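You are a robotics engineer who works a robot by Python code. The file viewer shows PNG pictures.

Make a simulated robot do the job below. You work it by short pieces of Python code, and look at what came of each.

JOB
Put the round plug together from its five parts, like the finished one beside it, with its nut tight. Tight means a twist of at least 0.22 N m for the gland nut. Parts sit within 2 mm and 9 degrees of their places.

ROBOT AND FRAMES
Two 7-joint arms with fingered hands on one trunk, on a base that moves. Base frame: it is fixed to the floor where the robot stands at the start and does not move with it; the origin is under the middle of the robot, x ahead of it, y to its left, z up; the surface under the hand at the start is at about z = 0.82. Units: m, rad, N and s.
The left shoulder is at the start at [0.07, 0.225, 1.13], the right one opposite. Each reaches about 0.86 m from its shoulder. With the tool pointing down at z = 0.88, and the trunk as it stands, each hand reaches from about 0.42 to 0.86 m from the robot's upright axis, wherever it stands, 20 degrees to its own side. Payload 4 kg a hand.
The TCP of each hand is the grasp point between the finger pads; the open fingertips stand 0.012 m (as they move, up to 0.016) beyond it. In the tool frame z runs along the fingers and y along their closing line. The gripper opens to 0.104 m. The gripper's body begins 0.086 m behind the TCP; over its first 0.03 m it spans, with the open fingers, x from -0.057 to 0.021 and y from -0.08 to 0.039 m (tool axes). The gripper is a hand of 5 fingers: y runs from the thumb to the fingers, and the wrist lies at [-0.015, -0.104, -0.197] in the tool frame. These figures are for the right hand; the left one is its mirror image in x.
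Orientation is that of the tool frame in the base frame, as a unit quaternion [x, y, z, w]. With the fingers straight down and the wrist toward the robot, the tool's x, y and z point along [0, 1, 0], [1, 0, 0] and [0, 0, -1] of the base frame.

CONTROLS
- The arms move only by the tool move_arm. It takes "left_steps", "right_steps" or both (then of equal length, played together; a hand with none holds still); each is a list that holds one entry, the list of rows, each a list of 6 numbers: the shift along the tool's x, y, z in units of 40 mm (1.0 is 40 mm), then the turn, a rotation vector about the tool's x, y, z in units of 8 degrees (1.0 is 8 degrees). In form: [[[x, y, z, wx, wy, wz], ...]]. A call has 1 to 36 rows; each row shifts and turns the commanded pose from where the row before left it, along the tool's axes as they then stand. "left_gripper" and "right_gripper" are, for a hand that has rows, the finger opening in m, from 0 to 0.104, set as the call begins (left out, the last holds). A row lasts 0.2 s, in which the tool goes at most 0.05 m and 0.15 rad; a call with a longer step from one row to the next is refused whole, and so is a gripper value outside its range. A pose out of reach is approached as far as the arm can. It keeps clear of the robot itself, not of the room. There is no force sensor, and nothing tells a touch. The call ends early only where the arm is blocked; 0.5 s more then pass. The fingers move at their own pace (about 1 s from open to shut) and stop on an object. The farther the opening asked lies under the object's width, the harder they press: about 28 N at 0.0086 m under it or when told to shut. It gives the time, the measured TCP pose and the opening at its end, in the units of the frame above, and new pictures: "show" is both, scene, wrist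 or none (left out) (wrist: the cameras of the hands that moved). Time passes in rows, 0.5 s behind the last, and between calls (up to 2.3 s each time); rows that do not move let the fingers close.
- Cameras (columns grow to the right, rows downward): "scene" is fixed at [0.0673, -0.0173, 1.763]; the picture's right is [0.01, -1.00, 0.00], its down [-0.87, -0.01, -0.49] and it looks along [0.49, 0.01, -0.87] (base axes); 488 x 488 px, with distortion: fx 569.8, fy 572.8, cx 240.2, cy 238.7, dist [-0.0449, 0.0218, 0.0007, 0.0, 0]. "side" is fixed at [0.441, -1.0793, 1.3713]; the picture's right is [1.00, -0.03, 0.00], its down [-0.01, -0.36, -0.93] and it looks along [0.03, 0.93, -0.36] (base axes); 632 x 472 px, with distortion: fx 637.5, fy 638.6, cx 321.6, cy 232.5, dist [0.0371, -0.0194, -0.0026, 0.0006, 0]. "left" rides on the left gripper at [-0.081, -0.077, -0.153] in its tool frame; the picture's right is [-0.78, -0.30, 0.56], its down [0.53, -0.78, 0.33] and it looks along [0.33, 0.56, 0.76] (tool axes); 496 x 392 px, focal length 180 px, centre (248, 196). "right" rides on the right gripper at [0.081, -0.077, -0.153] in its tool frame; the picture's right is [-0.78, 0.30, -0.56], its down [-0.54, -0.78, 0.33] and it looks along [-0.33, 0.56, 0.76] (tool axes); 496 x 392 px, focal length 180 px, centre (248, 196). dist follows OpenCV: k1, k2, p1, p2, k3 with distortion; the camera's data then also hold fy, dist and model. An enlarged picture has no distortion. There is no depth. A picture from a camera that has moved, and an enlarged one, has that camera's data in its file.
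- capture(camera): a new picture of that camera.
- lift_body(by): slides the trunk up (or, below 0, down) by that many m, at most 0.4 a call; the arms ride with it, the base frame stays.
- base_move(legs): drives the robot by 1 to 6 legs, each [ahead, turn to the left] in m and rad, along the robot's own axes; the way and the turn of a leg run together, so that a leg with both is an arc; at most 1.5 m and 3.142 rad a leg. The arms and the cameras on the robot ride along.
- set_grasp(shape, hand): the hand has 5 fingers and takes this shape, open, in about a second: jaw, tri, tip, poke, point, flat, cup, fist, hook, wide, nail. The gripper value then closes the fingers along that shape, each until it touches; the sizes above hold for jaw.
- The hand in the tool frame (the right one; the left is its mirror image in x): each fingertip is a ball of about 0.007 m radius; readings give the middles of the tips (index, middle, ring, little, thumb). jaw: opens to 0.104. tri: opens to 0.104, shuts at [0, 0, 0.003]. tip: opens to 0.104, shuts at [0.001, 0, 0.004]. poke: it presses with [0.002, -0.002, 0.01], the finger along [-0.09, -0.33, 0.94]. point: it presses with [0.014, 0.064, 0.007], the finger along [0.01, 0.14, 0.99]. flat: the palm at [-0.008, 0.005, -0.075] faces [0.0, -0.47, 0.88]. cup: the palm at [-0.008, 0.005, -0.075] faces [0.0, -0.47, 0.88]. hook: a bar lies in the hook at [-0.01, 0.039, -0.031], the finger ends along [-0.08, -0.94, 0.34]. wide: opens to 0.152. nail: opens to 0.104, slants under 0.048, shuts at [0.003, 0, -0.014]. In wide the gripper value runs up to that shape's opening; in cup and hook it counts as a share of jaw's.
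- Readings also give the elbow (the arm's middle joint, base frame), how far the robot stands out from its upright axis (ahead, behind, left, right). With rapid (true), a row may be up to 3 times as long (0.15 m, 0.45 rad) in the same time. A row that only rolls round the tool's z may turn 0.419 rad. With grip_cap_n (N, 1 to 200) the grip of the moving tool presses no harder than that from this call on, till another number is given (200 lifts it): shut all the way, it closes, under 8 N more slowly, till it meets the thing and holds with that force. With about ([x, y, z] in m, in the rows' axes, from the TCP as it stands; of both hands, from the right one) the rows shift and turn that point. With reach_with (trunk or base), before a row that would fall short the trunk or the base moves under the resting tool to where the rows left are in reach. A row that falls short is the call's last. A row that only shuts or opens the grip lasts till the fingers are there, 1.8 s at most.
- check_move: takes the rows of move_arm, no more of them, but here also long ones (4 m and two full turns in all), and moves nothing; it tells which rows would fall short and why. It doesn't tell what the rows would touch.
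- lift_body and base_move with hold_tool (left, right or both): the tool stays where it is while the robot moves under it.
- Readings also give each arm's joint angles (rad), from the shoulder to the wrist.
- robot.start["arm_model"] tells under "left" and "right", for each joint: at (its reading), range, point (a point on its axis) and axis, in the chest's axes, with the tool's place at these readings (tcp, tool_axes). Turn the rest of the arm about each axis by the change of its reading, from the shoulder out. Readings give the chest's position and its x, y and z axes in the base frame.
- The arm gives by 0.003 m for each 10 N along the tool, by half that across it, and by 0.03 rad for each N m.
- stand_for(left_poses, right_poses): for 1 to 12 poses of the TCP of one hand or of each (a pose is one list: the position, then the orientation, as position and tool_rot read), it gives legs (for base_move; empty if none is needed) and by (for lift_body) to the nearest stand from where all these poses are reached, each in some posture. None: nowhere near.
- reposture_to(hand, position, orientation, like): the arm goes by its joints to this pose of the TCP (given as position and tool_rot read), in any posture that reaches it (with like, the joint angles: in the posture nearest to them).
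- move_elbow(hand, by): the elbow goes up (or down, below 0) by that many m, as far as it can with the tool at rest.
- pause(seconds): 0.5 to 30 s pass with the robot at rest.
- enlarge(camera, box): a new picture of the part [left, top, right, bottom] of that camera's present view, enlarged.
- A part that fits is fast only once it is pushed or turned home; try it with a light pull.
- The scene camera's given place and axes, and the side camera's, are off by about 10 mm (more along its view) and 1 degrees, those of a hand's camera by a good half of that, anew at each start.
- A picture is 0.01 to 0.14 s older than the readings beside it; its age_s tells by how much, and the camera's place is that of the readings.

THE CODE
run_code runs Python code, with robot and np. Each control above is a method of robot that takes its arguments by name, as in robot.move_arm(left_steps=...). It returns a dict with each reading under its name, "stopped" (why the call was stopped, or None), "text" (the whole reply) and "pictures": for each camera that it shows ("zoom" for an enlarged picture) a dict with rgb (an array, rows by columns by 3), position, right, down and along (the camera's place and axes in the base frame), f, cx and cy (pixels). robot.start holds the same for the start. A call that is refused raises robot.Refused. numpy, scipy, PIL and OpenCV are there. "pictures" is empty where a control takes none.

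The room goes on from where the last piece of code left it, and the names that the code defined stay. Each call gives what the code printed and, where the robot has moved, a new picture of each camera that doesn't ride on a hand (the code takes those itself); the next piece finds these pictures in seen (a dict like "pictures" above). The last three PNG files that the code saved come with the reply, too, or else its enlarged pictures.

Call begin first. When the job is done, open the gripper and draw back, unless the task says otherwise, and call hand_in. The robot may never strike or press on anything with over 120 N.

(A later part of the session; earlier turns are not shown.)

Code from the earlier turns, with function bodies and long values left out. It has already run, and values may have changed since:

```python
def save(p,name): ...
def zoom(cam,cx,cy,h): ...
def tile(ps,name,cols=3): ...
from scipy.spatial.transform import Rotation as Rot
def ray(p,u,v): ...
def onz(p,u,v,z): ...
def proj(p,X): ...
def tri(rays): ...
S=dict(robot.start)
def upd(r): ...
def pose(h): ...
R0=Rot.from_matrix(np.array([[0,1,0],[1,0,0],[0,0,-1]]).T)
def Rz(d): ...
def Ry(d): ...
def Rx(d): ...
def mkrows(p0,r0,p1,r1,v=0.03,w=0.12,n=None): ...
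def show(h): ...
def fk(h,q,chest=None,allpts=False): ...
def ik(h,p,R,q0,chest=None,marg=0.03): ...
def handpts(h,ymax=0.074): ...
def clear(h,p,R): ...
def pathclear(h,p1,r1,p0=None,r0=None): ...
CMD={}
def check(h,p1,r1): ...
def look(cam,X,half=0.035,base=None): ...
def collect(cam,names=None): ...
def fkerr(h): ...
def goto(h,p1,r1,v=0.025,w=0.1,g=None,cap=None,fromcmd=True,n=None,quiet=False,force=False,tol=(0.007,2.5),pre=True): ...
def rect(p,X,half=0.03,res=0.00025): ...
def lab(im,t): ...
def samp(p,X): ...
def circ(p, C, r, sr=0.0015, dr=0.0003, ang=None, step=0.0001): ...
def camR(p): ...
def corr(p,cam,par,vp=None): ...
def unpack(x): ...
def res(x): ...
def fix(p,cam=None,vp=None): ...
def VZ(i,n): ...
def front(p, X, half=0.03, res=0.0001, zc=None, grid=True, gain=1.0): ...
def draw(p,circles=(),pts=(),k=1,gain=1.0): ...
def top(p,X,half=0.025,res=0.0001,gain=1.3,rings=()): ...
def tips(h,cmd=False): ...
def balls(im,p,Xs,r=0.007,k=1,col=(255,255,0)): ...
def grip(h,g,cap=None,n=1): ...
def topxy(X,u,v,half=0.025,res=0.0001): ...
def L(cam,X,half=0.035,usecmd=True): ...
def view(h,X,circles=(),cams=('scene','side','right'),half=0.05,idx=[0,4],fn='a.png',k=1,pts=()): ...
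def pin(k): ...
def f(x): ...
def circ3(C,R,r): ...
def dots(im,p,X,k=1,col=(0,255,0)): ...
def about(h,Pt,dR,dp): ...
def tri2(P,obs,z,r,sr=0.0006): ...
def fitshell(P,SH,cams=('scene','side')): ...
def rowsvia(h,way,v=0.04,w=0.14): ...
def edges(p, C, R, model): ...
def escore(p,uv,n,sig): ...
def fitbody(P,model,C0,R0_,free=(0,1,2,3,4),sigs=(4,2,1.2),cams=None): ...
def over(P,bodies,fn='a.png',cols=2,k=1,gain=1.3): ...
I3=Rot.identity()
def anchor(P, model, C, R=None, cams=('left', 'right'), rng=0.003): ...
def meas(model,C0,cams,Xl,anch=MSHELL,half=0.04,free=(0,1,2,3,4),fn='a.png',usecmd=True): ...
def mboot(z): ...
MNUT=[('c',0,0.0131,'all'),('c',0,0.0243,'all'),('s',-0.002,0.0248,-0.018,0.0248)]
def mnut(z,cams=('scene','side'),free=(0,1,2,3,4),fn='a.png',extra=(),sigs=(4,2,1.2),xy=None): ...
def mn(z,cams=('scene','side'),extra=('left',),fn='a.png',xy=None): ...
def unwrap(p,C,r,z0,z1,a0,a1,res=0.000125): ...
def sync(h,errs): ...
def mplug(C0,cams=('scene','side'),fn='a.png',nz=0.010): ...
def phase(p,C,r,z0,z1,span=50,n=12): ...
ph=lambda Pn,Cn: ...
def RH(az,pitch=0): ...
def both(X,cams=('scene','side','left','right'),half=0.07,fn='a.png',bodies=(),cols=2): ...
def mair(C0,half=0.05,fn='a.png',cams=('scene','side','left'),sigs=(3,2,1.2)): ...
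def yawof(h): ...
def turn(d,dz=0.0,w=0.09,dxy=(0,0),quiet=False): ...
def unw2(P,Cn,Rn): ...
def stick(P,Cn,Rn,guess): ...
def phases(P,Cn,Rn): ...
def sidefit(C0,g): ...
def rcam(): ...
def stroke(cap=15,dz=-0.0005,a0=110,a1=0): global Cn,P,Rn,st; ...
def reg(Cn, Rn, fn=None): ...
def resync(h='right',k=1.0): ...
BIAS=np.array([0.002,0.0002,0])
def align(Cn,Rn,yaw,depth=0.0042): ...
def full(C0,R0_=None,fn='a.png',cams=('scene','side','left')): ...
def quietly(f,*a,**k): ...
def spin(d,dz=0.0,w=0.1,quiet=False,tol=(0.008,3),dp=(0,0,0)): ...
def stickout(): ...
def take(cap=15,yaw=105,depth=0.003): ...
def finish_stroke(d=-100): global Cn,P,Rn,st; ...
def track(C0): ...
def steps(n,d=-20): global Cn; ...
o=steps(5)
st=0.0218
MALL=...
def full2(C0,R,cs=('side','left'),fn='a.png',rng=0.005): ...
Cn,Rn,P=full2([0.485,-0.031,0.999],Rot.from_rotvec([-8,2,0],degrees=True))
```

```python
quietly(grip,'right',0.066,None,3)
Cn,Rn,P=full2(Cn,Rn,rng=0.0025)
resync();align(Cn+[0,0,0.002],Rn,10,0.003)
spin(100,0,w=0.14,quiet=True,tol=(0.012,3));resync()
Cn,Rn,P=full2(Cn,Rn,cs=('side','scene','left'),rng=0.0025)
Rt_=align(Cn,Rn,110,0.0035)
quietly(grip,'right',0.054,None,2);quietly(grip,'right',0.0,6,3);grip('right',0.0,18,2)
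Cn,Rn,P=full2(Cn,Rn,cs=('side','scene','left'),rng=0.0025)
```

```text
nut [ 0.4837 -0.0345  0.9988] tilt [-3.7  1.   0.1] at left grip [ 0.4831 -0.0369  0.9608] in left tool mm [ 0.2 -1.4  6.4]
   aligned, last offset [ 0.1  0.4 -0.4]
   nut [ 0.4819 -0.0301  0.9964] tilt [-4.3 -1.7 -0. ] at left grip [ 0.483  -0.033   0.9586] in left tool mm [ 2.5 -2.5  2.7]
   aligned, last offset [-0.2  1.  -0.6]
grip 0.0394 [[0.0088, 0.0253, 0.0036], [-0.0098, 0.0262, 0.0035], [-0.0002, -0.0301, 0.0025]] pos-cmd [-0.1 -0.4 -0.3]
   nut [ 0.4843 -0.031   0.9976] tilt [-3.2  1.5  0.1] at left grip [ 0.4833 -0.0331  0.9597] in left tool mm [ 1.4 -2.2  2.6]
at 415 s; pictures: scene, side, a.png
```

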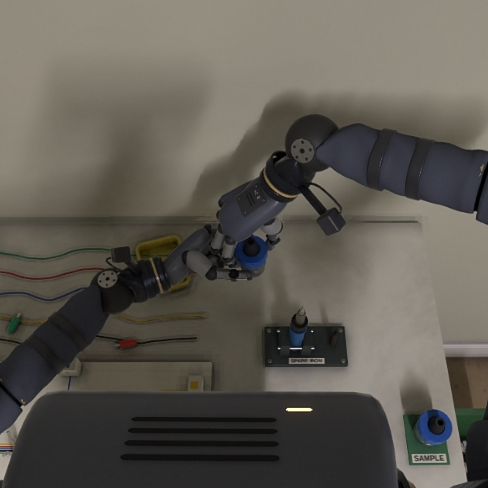

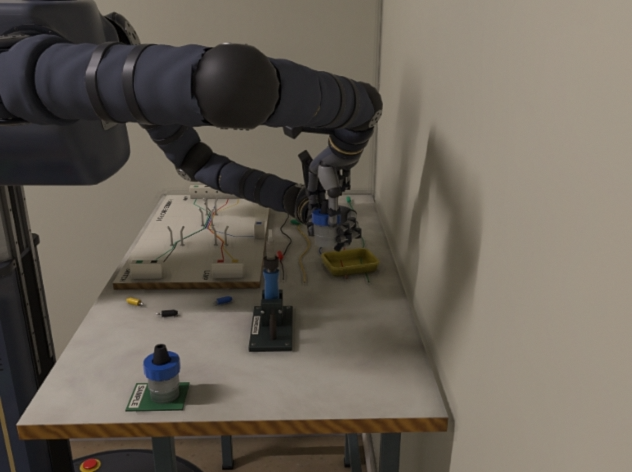

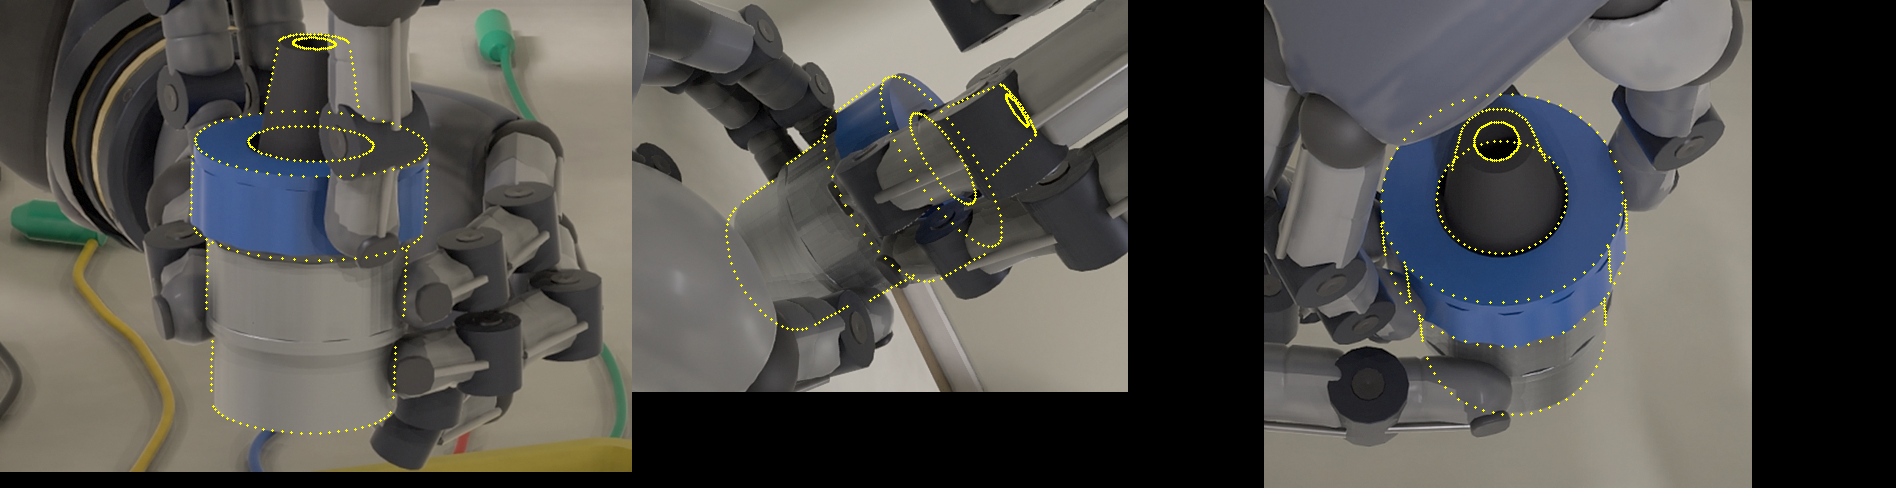

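```python
piv=Cn+BIAS+Rn.apply([0,0,-0.038])
p1,R1=about('right',piv,Rot.from_rotvec([4.0,0.5,0],degrees=True),[0,0,0]);goto('right',p1,R1,v=0.001,w=0.02)
print((R1*Rz(0)*R0.inv()).as_euler('zyx',degrees=True))
o=steps(7,-10);tile(o,'a.png',3)
```

```text
right at [ 0.4847 -0.0329  0.9925] err mm [ 0.6 -1.3 -0.1] deg [-0.24 -0.23 -0.04] w 0.0392 chest z 1.2493
[109.9579  -1.1518  -0.3357]
start nut 4.0 shell 15.7
yaw 100  nut turned -8.7  shell turned -0.8  right lag 0.02 left yaw 0.08 tilt [0.9 0.6 0. ] w 0.039 0.0272
yaw 90  nut turned -7.6  shell turned -0.5  right lag 0.04 left yaw 0.08 tilt [0.9 0.2 0. ] w 0.0387 0.0272
yaw 80  nut turned -10.5  shell turned -1.0  right lag 0.51 left yaw 0.03 tilt [1.6 0.3 0. ] w 0.0386 0.0273
yaw 70  nut turned -9.2  shell turned -0.9  right lag 0.34 left yaw -0.21 tilt [1.3 0.3 0. ] w 0.0384 0.0273
yaw 60  nut turned -9.6  shell turned -0.9  right lag 0.60 left yaw -0.28 tilt [ 0.9 -0.1  0. ] w 0.0383 0.0273
yaw 50  nut turned -10.1  shell turned -2.3  right lag 0.63 left yaw -0.39 tilt [ 1.3 -0.6  0. ] w 0.0383 0.0273
yaw 40  nut turned -8.5  shell turned -1.8  right lag 0.34 left yaw -0.44 tilt [ 1.1 -1.   0. ] w 0.0376 0.0275
at 423 s; pictures: scene, side, a.png
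```

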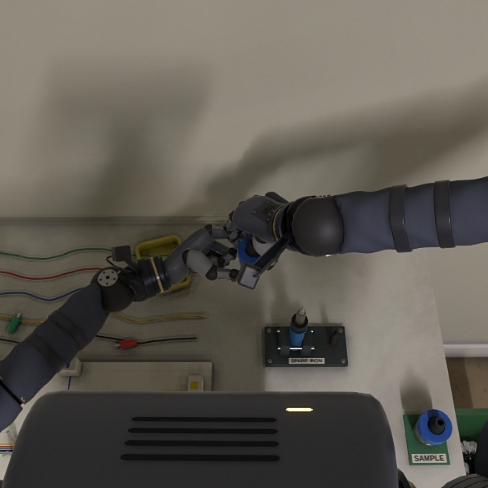

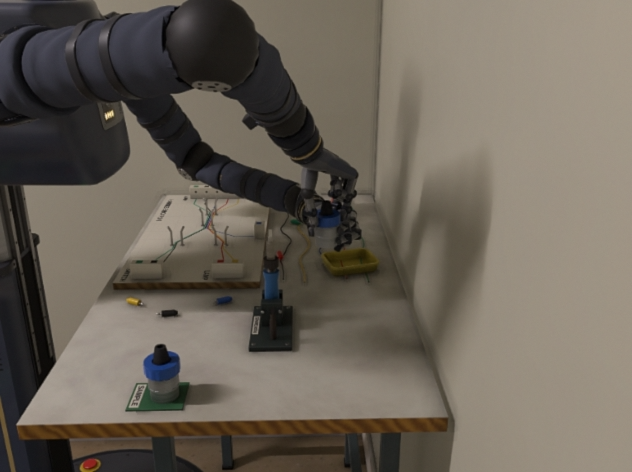

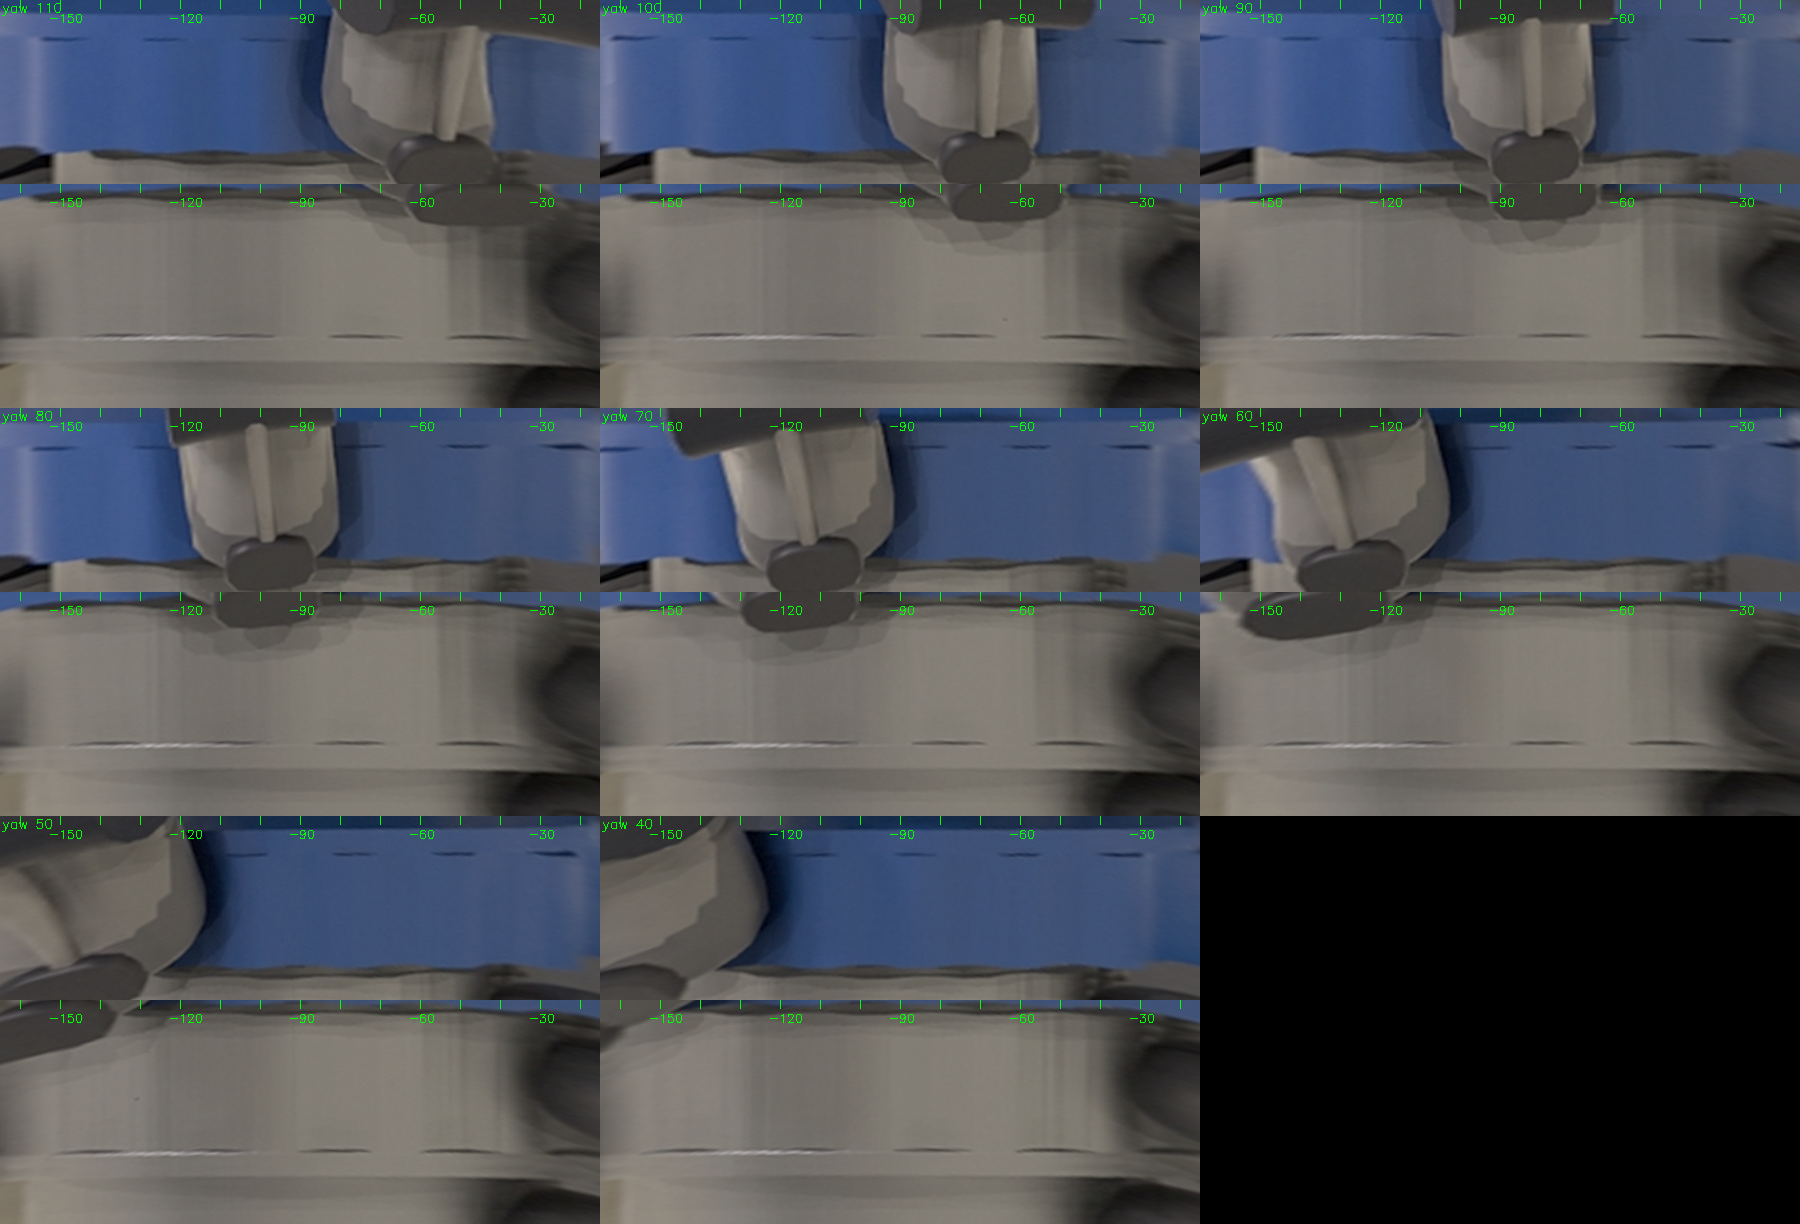

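```python
def lags():
    return [round(float(np.degrees((pose(h)[1]*CMD[h][1].inv()).as_rotvec())[2]),2) for h in ('right','left')]
def rel(C0):
    C,R,pn,ps,u=track(C0);print('   nut %.1f shell %.1f'%(pn,ps),'tilt',R.as_rotvec(degrees=True).round(1),'lags',lags());return C,R,pn,ps,u
def regrip(cap=18,yaw=108):
    global Cn,Rn,P
    C0=np.array([Cn[0],-0.033,Cn[2]]);rel(C0)
    quietly(grip,'right',0.066,None,3);rel(C0)
    resync();goto('right',CMD['right'][0]+[0,0,0.002],CMD['right'][1],quiet=True)
    spin(yaw-yawof('right'),0,w=0.14,quiet=True,tol=(0.012,3));resync()
    Cn,Rn,P=full2(C0,I3,cs=('side','scene','left'),rng=0.00375,fn='b.png')
    Rt_=align(Cn,Rn,yaw,0.003)
    quietly(grip,'right',0.054,None,2);quietly(grip,'right',0.0,6,3);quietly(grip,'right',0.0,cap,2)
    rel(C0)
st=0.022
regrip()
```

```text
nut 16.7 shell 7.6 tilt [ 1.1 -1.   0. ] lags [0.34, -0.44]
   nut 23.7 shell 14.6 tilt [1.2 0.2 0. ] lags [-0.12, 0.13]
   nut [ 0.4842 -0.034   0.9969] tilt [0.8 1.  0. ] at left grip [ 0.4835 -0.0334  0.9589] in left tool mm [ 2.1 -1.9  2.9]
   aligned, last offset [-0.4  0.5  0.6]
   nut 24.6 shell 15.5 tilt [ 1.8 -0.4  0. ] lags [-0.17, 0.37]
at 433 s; pictures: scene, side, b.png
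```

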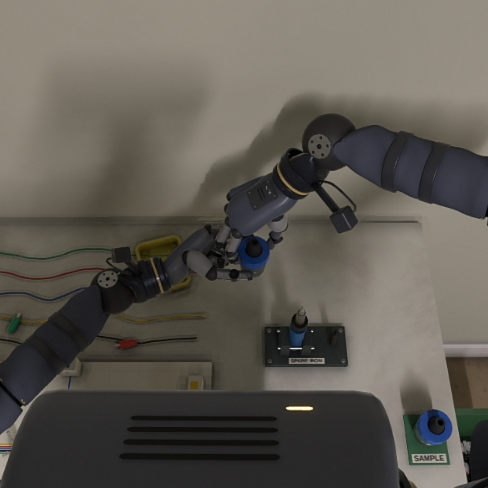

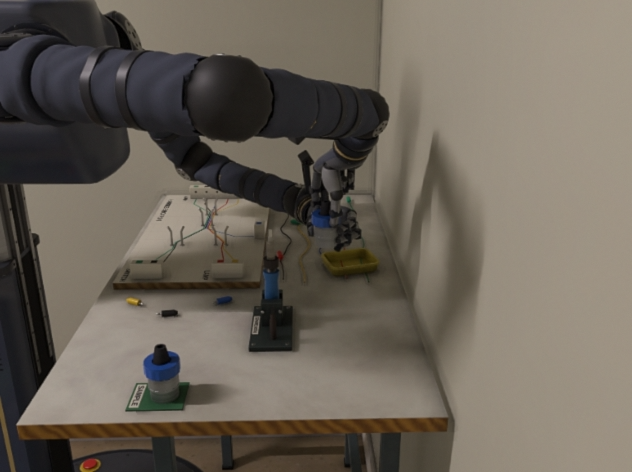

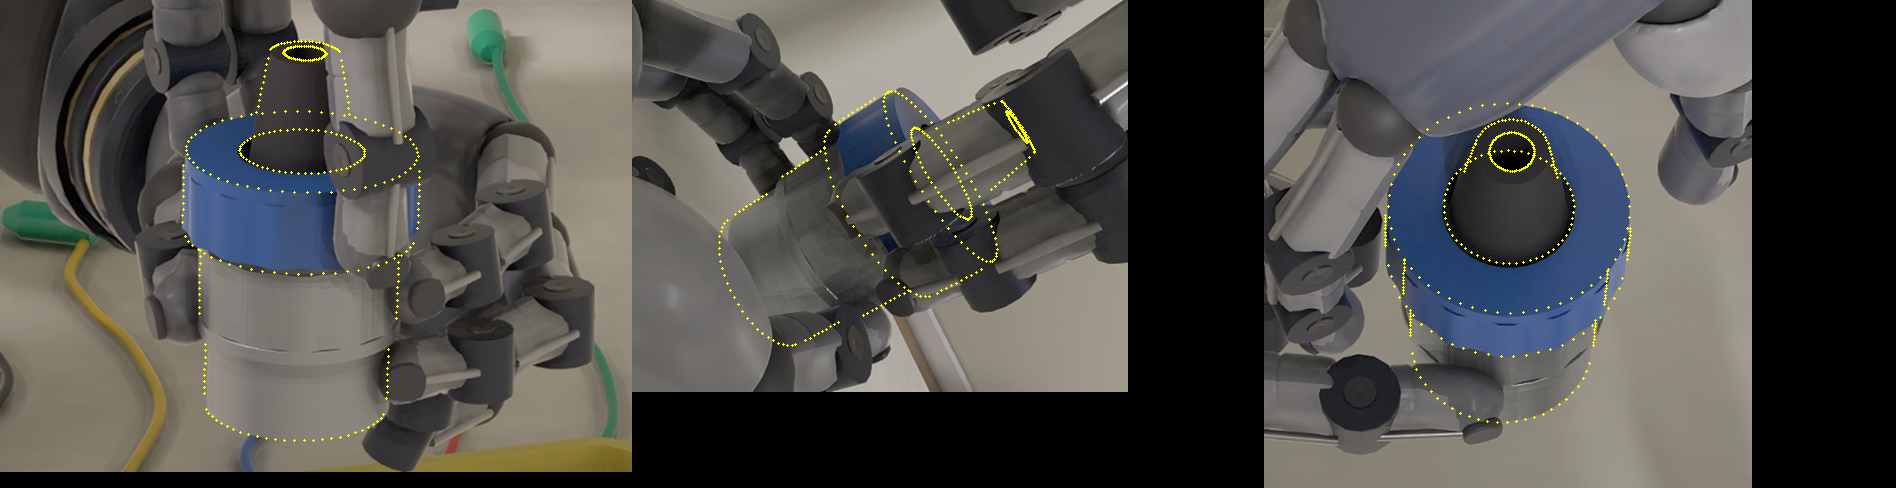

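```python
def tighten(n,d=-8,lim=12.5):
    C,R,pn,ps,u=track([Cn[0],-0.033,Cn[2]]);tot_s=0;tot_n=0;out=[lab(u,'yaw %.0f'%yawof('right'))]
    for k in range(n):
        spin(d,0,w=0.05,quiet=True,dp=(0,0.0016*d/100,0),tol=(0.008,4))
        C,R,pn2,ps2,u=track(C);out.append(lab(u,'yaw %.0f'%yawof('right')))
        dn=(pn2-pn+16)%(360/14)-16;ds=(ps2-ps+15)%30-15;pn,ps=pn2,ps2;tot_s+=ds;tot_n+=dn
        print('yaw %.0f  nut %.1f shell %.1f | total nut on shell %.1f, shell wind-up %.1f'%(yawof('right'),dn,ds,tot_n-tot_s,tot_s),'lags',lags(),'tilt',R.as_rotvec(degrees=True).round(1),'w',S['right_gripper_width'],S['left_gripper_width'])
        if abs(tot_s)>lim or np.linalg.norm(R.as_rotvec(degrees=True))>7 or (k>1 and dn>-2): break
    return out
o=tighten(8);tile(o,'a.png',3)
```

```text
yaw 100  nut -2.1 shell -2.4 | total nut on shell 0.3, shell wind-up -2.4 lags [0.44, 0.02] tilt [ 1.3 -0.4  0. ] w 0.039 0.0281
yaw 92  nut -2.9 shell -2.9 | total nut on shell 0.2, shell wind-up -5.2 lags [0.63, -0.33] tilt [-0.1 -1.5  0. ] w 0.0389 0.0279
yaw 84  nut 1.2 shell 1.1 | total nut on shell 0.3, shell wind-up -4.2 lags [0.38, -0.33] tilt [-1.7 -4.4  0. ] w 0.0357 0.0277
at 436 s; pictures: scene, side, a.png
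```

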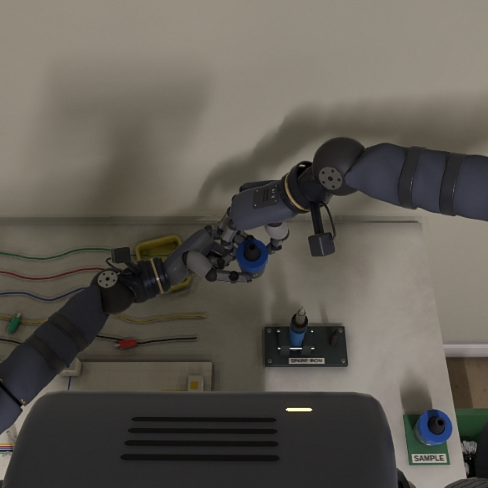

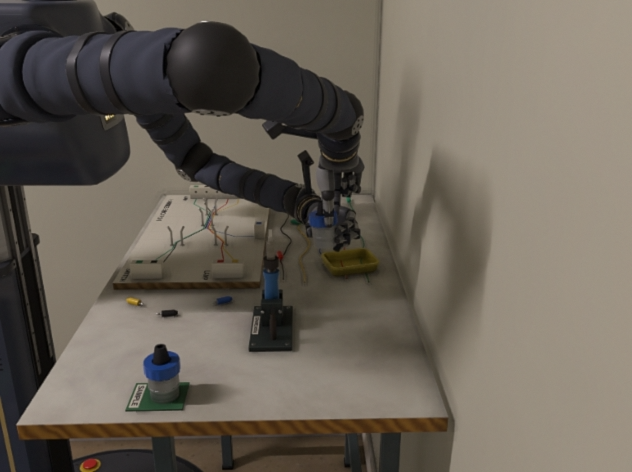

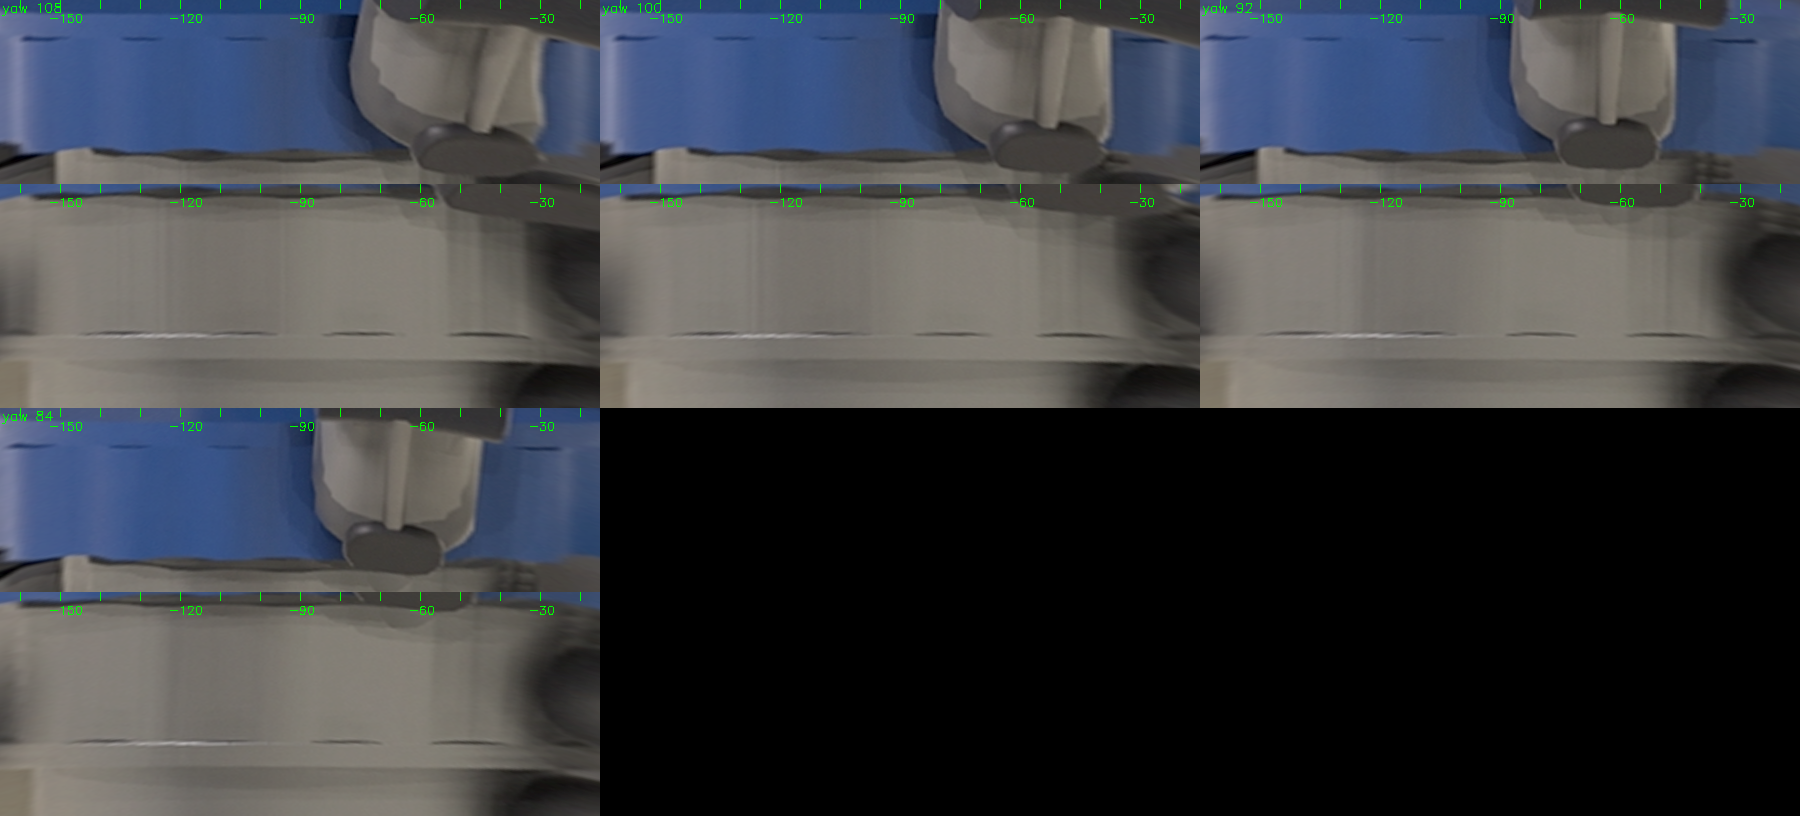

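```python
regrip(cap=200,yaw=100)
Cn,Rn,P=full2(Cn,Rn,cs=('side','scene','left'),rng=0.0025)
print(S['right_fingertips'],S['right_gripper_width'],pose('right')[0]-Cn)
p=L('right',Cn,0.045);save({'rgb':draw(p,gain=1.4)},'c.png')
```

```text
nut 20.5 shell 11.5 tilt [-1.7 -4.4  0. ] lags [0.38, -0.33]
   nut 24.6 shell 15.3 tilt [1.3 0.8 0. ] lags [0.15, 0.19]
   nut [ 0.4823 -0.0333  0.9971] tilt [-0.  -0.2  0. ] at left grip [ 0.4824 -0.0333  0.9591] in left tool mm [ 2.  -3.   3.1]
   aligned, last offset [-0.4 -0.1  0.3]
   nut 24.7 shell 15.6 tilt [ 0.9 -0.   0. ] lags [-0.02, 0.19]
   nut [ 0.483  -0.0338  0.997 ] tilt [ 1.1  0.9 -0. ] at left grip [ 0.4824 -0.0331  0.9591] in left tool mm [ 2.  -3.1  2.9]
[[0.0103, 0.0275, 0.0046], [-0.0092, 0.0265, 0.003], [-0.0252, -0.0037, -0.0655], [-0.0368, -0.0057, -0.0705], [-0.001, -0.0293, 0.0026]] 0.0362 [ 0.0017 -0.0005 -0.0031]
at 444 s; pictures: scene, side, b.png, a.png, c.png
```

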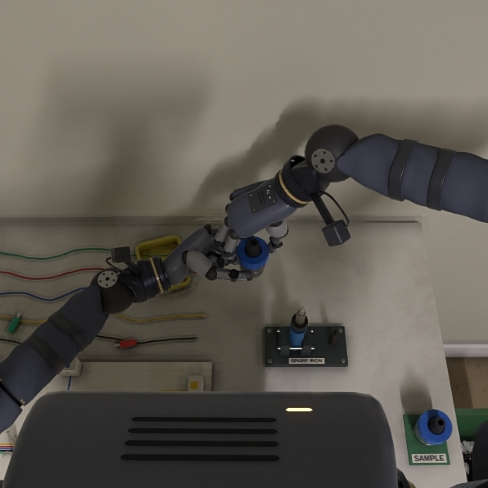

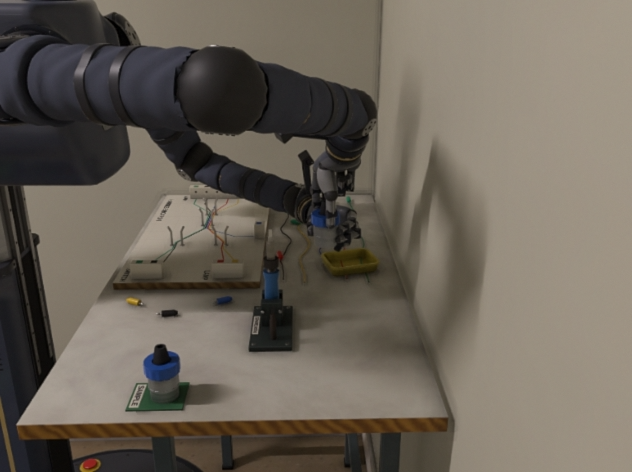

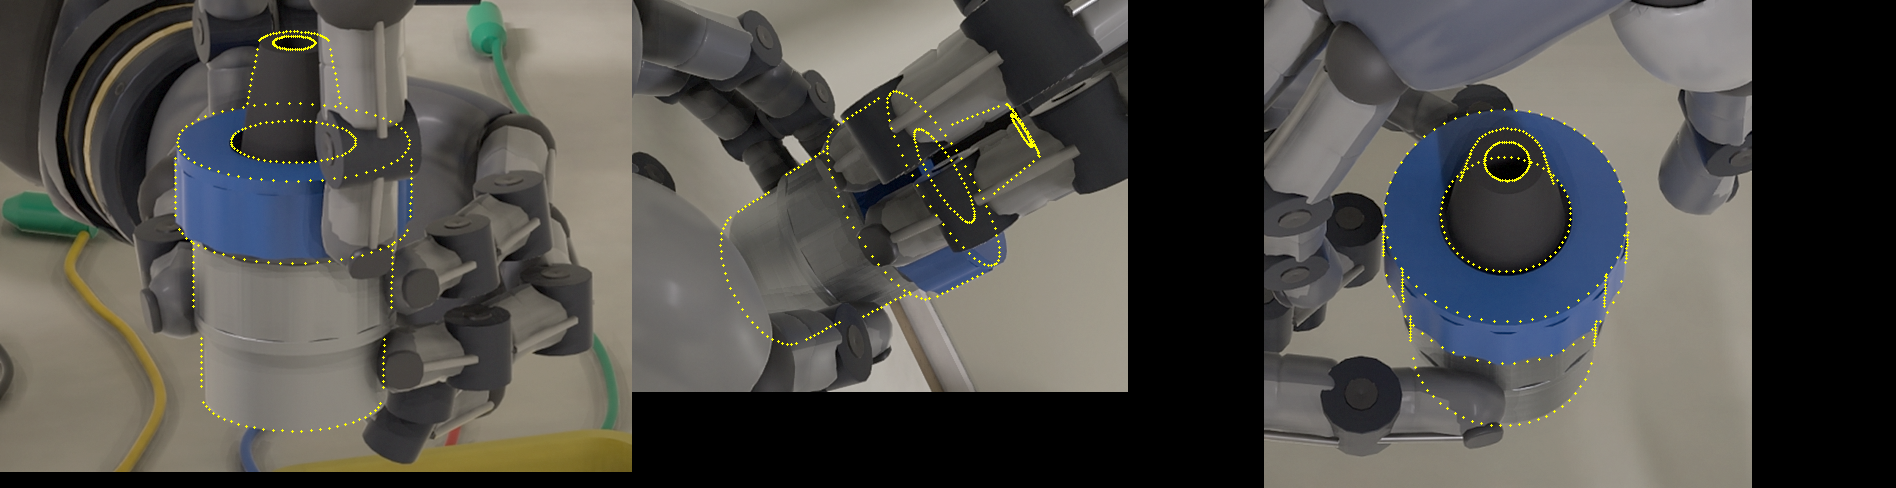

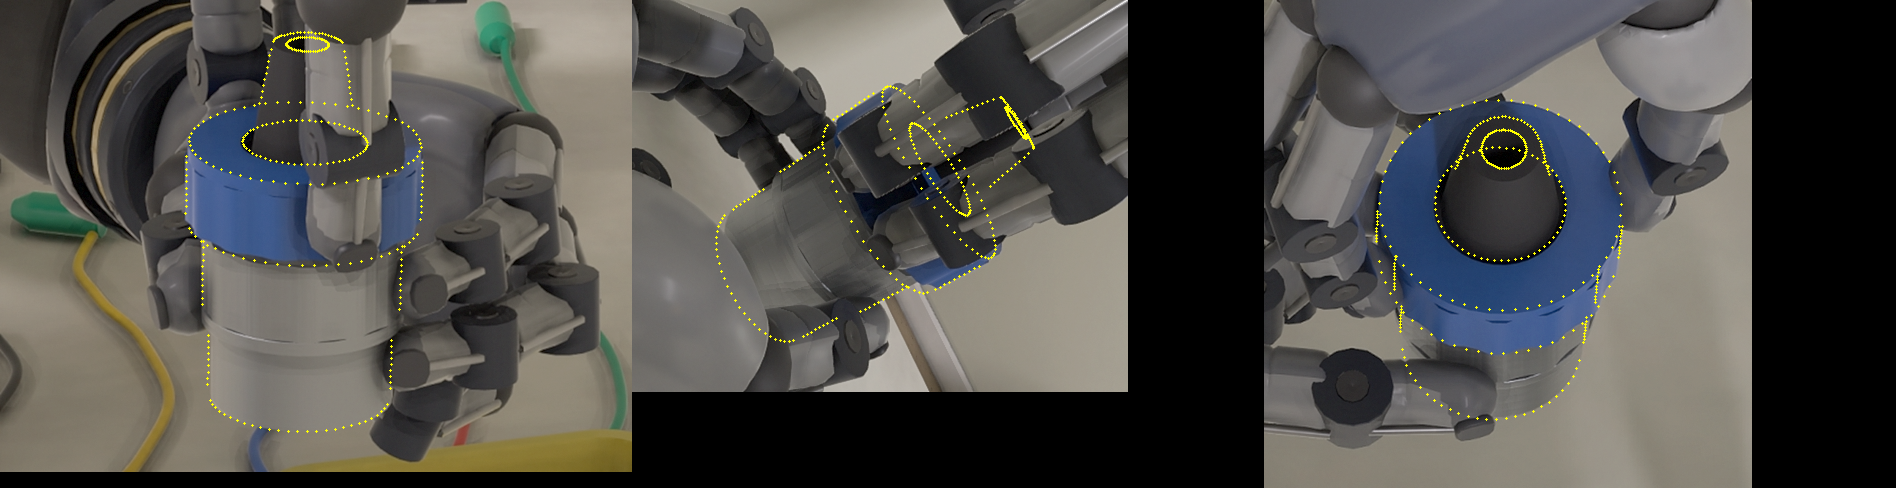

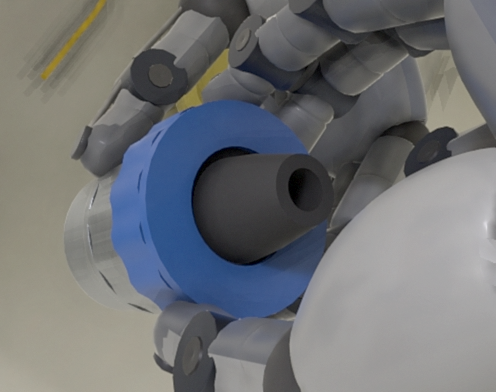

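```python
def tighten(n,d=-5,lim=11.5,dx=-0.00015):
    C,R,pn,ps,u=track([Cn[0],-0.033,Cn[2]]);tot_s=0;tot_n=0;out=[lab(u,'yaw %.0f'%yawof('right'))]
    for k in range(n):
        spin(d,0,w=0.05,quiet=True,dp=(dx,0.0016*d/100,0),tol=(0.008,4))
        C,R,pn2,ps2,u=track(C);out.append(lab(u,'yaw %.0f'%yawof('right')))
        dn=(pn2-pn+16)%(360/14)-16;ds=(ps2-ps+15)%30-15;pn,ps=pn2,ps2;tot_s+=ds;tot_n+=dn
        print('yaw %.0f  nut %.1f shell %.1f | total nut on shell %.1f, shell wind-up %.1f'%(yawof('right'),dn,ds,tot_n-tot_s,tot_s),'lags',lags(),'tilt',R.as_rotvec(degrees=True).round(1),'w',S['right_gripper_width'],S['left_gripper_width'])
        if abs(tot_s)>lim or np.linalg.norm(R.as_rotvec(degrees=True))>5 or (k>1 and dn>-0.5): break
    return out
o=tighten(11);tile(o[::2],'a.png',3)
```

```text
yaw 95  nut -1.0 shell -1.5 | total nut on shell 0.5, shell wind-up -1.5 lags [0.39, 0.08] tilt [ 1.  -0.4  0. ] w 0.0354 0.0275
yaw 90  nut -3.9 shell -3.7 | total nut on shell 0.2, shell wind-up -5.2 lags [0.8, -0.33] tilt [ 1.  -1.1  0. ] w 0.0351 0.0265
yaw 85  nut -2.8 shell -2.4 | total nut on shell -0.3, shell wind-up -7.5 lags [0.76, -0.39] tilt [ 0.9 -2.5  0. ] w 0.0351 0.0269
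yaw 80  nut -5.8 shell -1.3 | total nut on shell -4.9, shell wind-up -8.8 lags [1.05, -0.68] tilt [ 0.6 -1.9  0. ] w 0.0345 0.0274
yaw 75  nut -6.1 shell -1.0 | total nut on shell -10.0, shell wind-up -9.8 lags [0.75, -0.73] tilt [ 0.1 -1.7  0. ] w 0.0348 0.0273
yaw 70  nut -5.2 shell -1.2 | total nut on shell -14.0, shell wind-up -10.9 lags [0.89, -1.02] tilt [ 0.6 -1.9  0. ] w 0.0348 0.0274
yaw 65  nut -4.4 shell -1.0 | total nut on shell -17.5, shell wind-up -11.9 lags [1.35, -1.09] tilt [ 0.6 -2.2  0. ] w 0.0348 0.0274
at 450 s; pictures: scene, side, a.png
```

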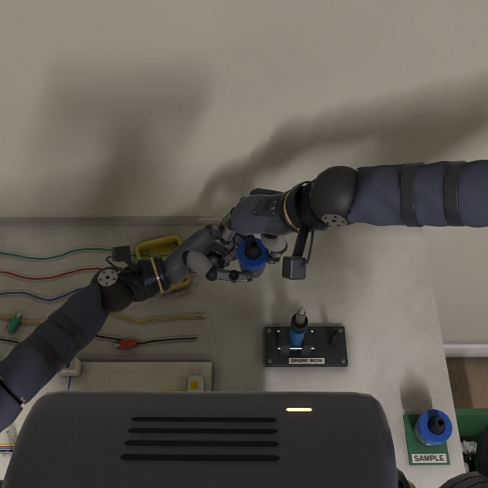

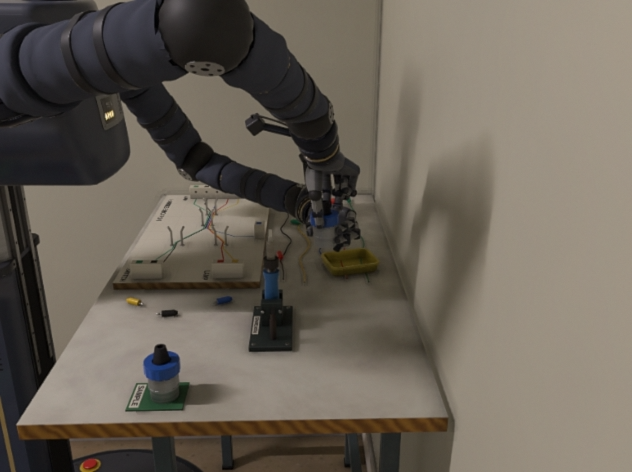

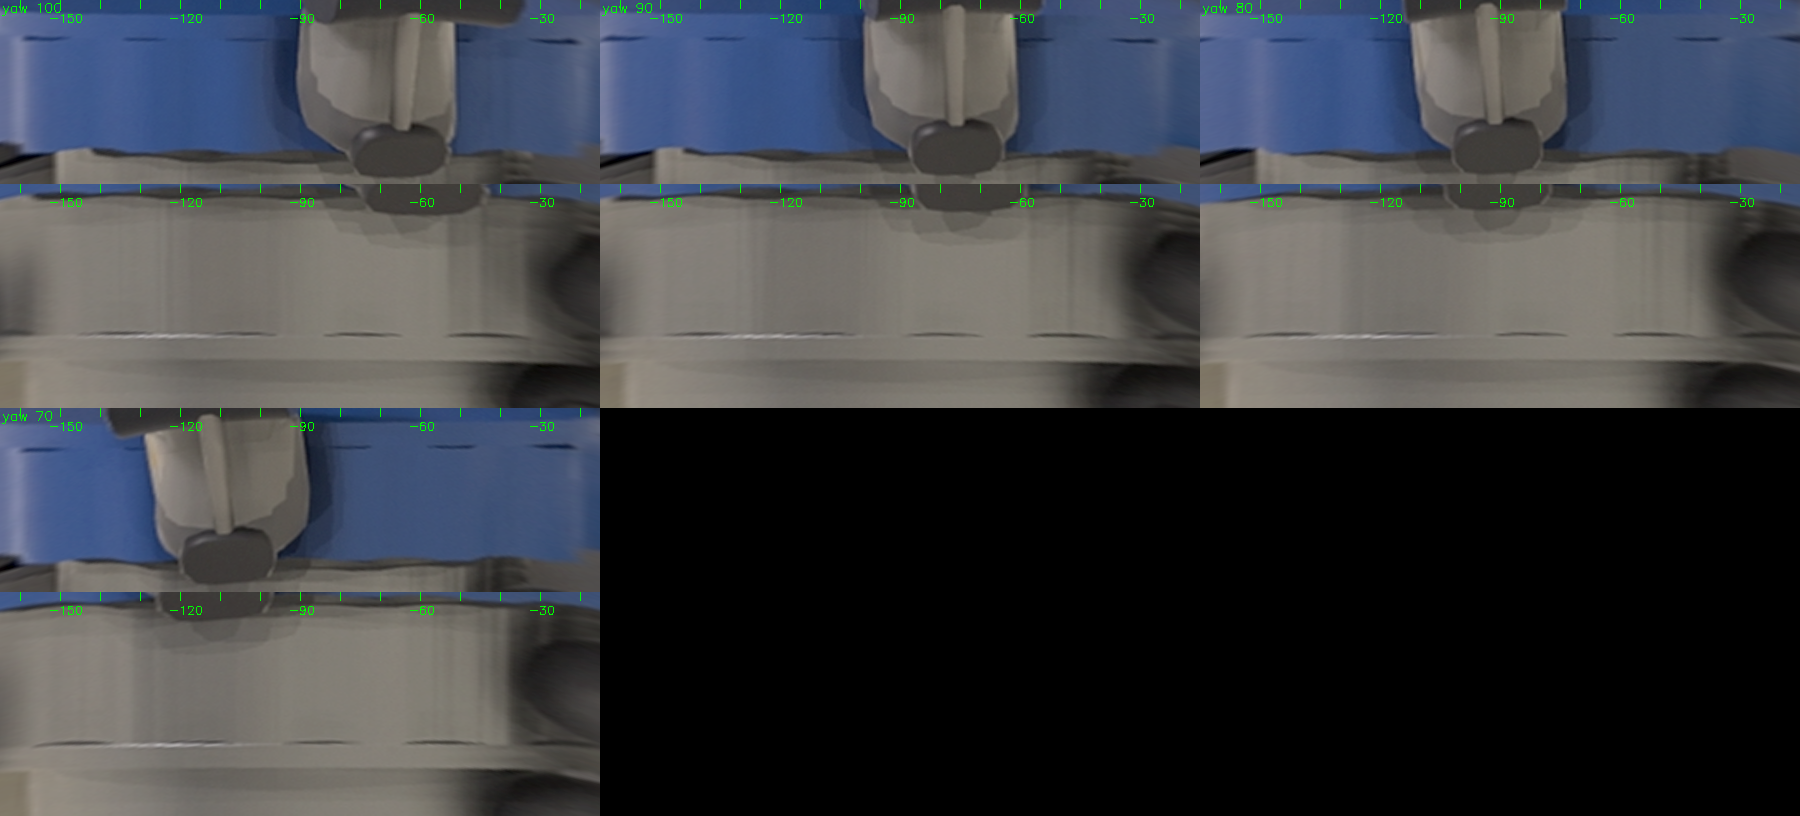

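```python
C0=np.array([Cn[0],-0.033,Cn[2]]);rel(C0)
spin(11,0,w=0.04,quiet=True,dp=(0.0005,0.0002,0));rel(C0)
regrip(cap=15,yaw=120)
Cn,Rn,P=full2(Cn,Rn,cs=('side','scene','left'),rng=0.0025)
print(S['right_fingertips'],S['right_gripper_width'],pose('right')[0]-Cn,clear('right',*CMD['right']))
```

```text
nut 21.0 shell 4.1 tilt [ 0.6 -2.1  0. ] lags [1.35, -1.09]
   nut 23.4 shell 5.5 tilt [ 0.5 -2.5  0. ] lags [0.56, -0.67]
   nut 23.4 shell 5.5 tilt [ 0.5 -2.5  0. ] lags [0.56, -0.67]
   nut 4.4 shell 12.8 tilt [ 2.9 -0.2  0. ] lags [-0.01, 0.24]
   nut [ 0.4804 -0.0335  0.9945] tilt [ 0.5 -4.   0. ] at left grip [ 0.483  -0.0332  0.9566] in left tool mm [ 4.4 -2.4  2.8]
   aligned, last offset [0.2 0.3 0.6]
   nut 6.0 shell 15.6 tilt [ 1.3 -2.5  0. ] lags [-0.06, 0.31]
   nut [ 0.4812 -0.0346  0.9963] tilt [ 1.8 -2.8 -0. ] at left grip [ 0.4831 -0.0335  0.9584] in left tool mm [ 2.6 -2.3  3.1]
[[0.0088, 0.0295, 0.0041], [-0.0093, 0.0267, 0.0042], [-0.0258, -0.0058, -0.0648], [-0.0367, -0.0053, -0.0701], [-0.0004, -0.0291, 0.0025]] 0.0417 [ 0.0021  0.0015 -0.0049] (np.float64(0.04909794746014367), np.float64(0.08294079904490331), np.float64(0.15757134570717246))
at 461 s; pictures: scene, side, b.png, a.png
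```

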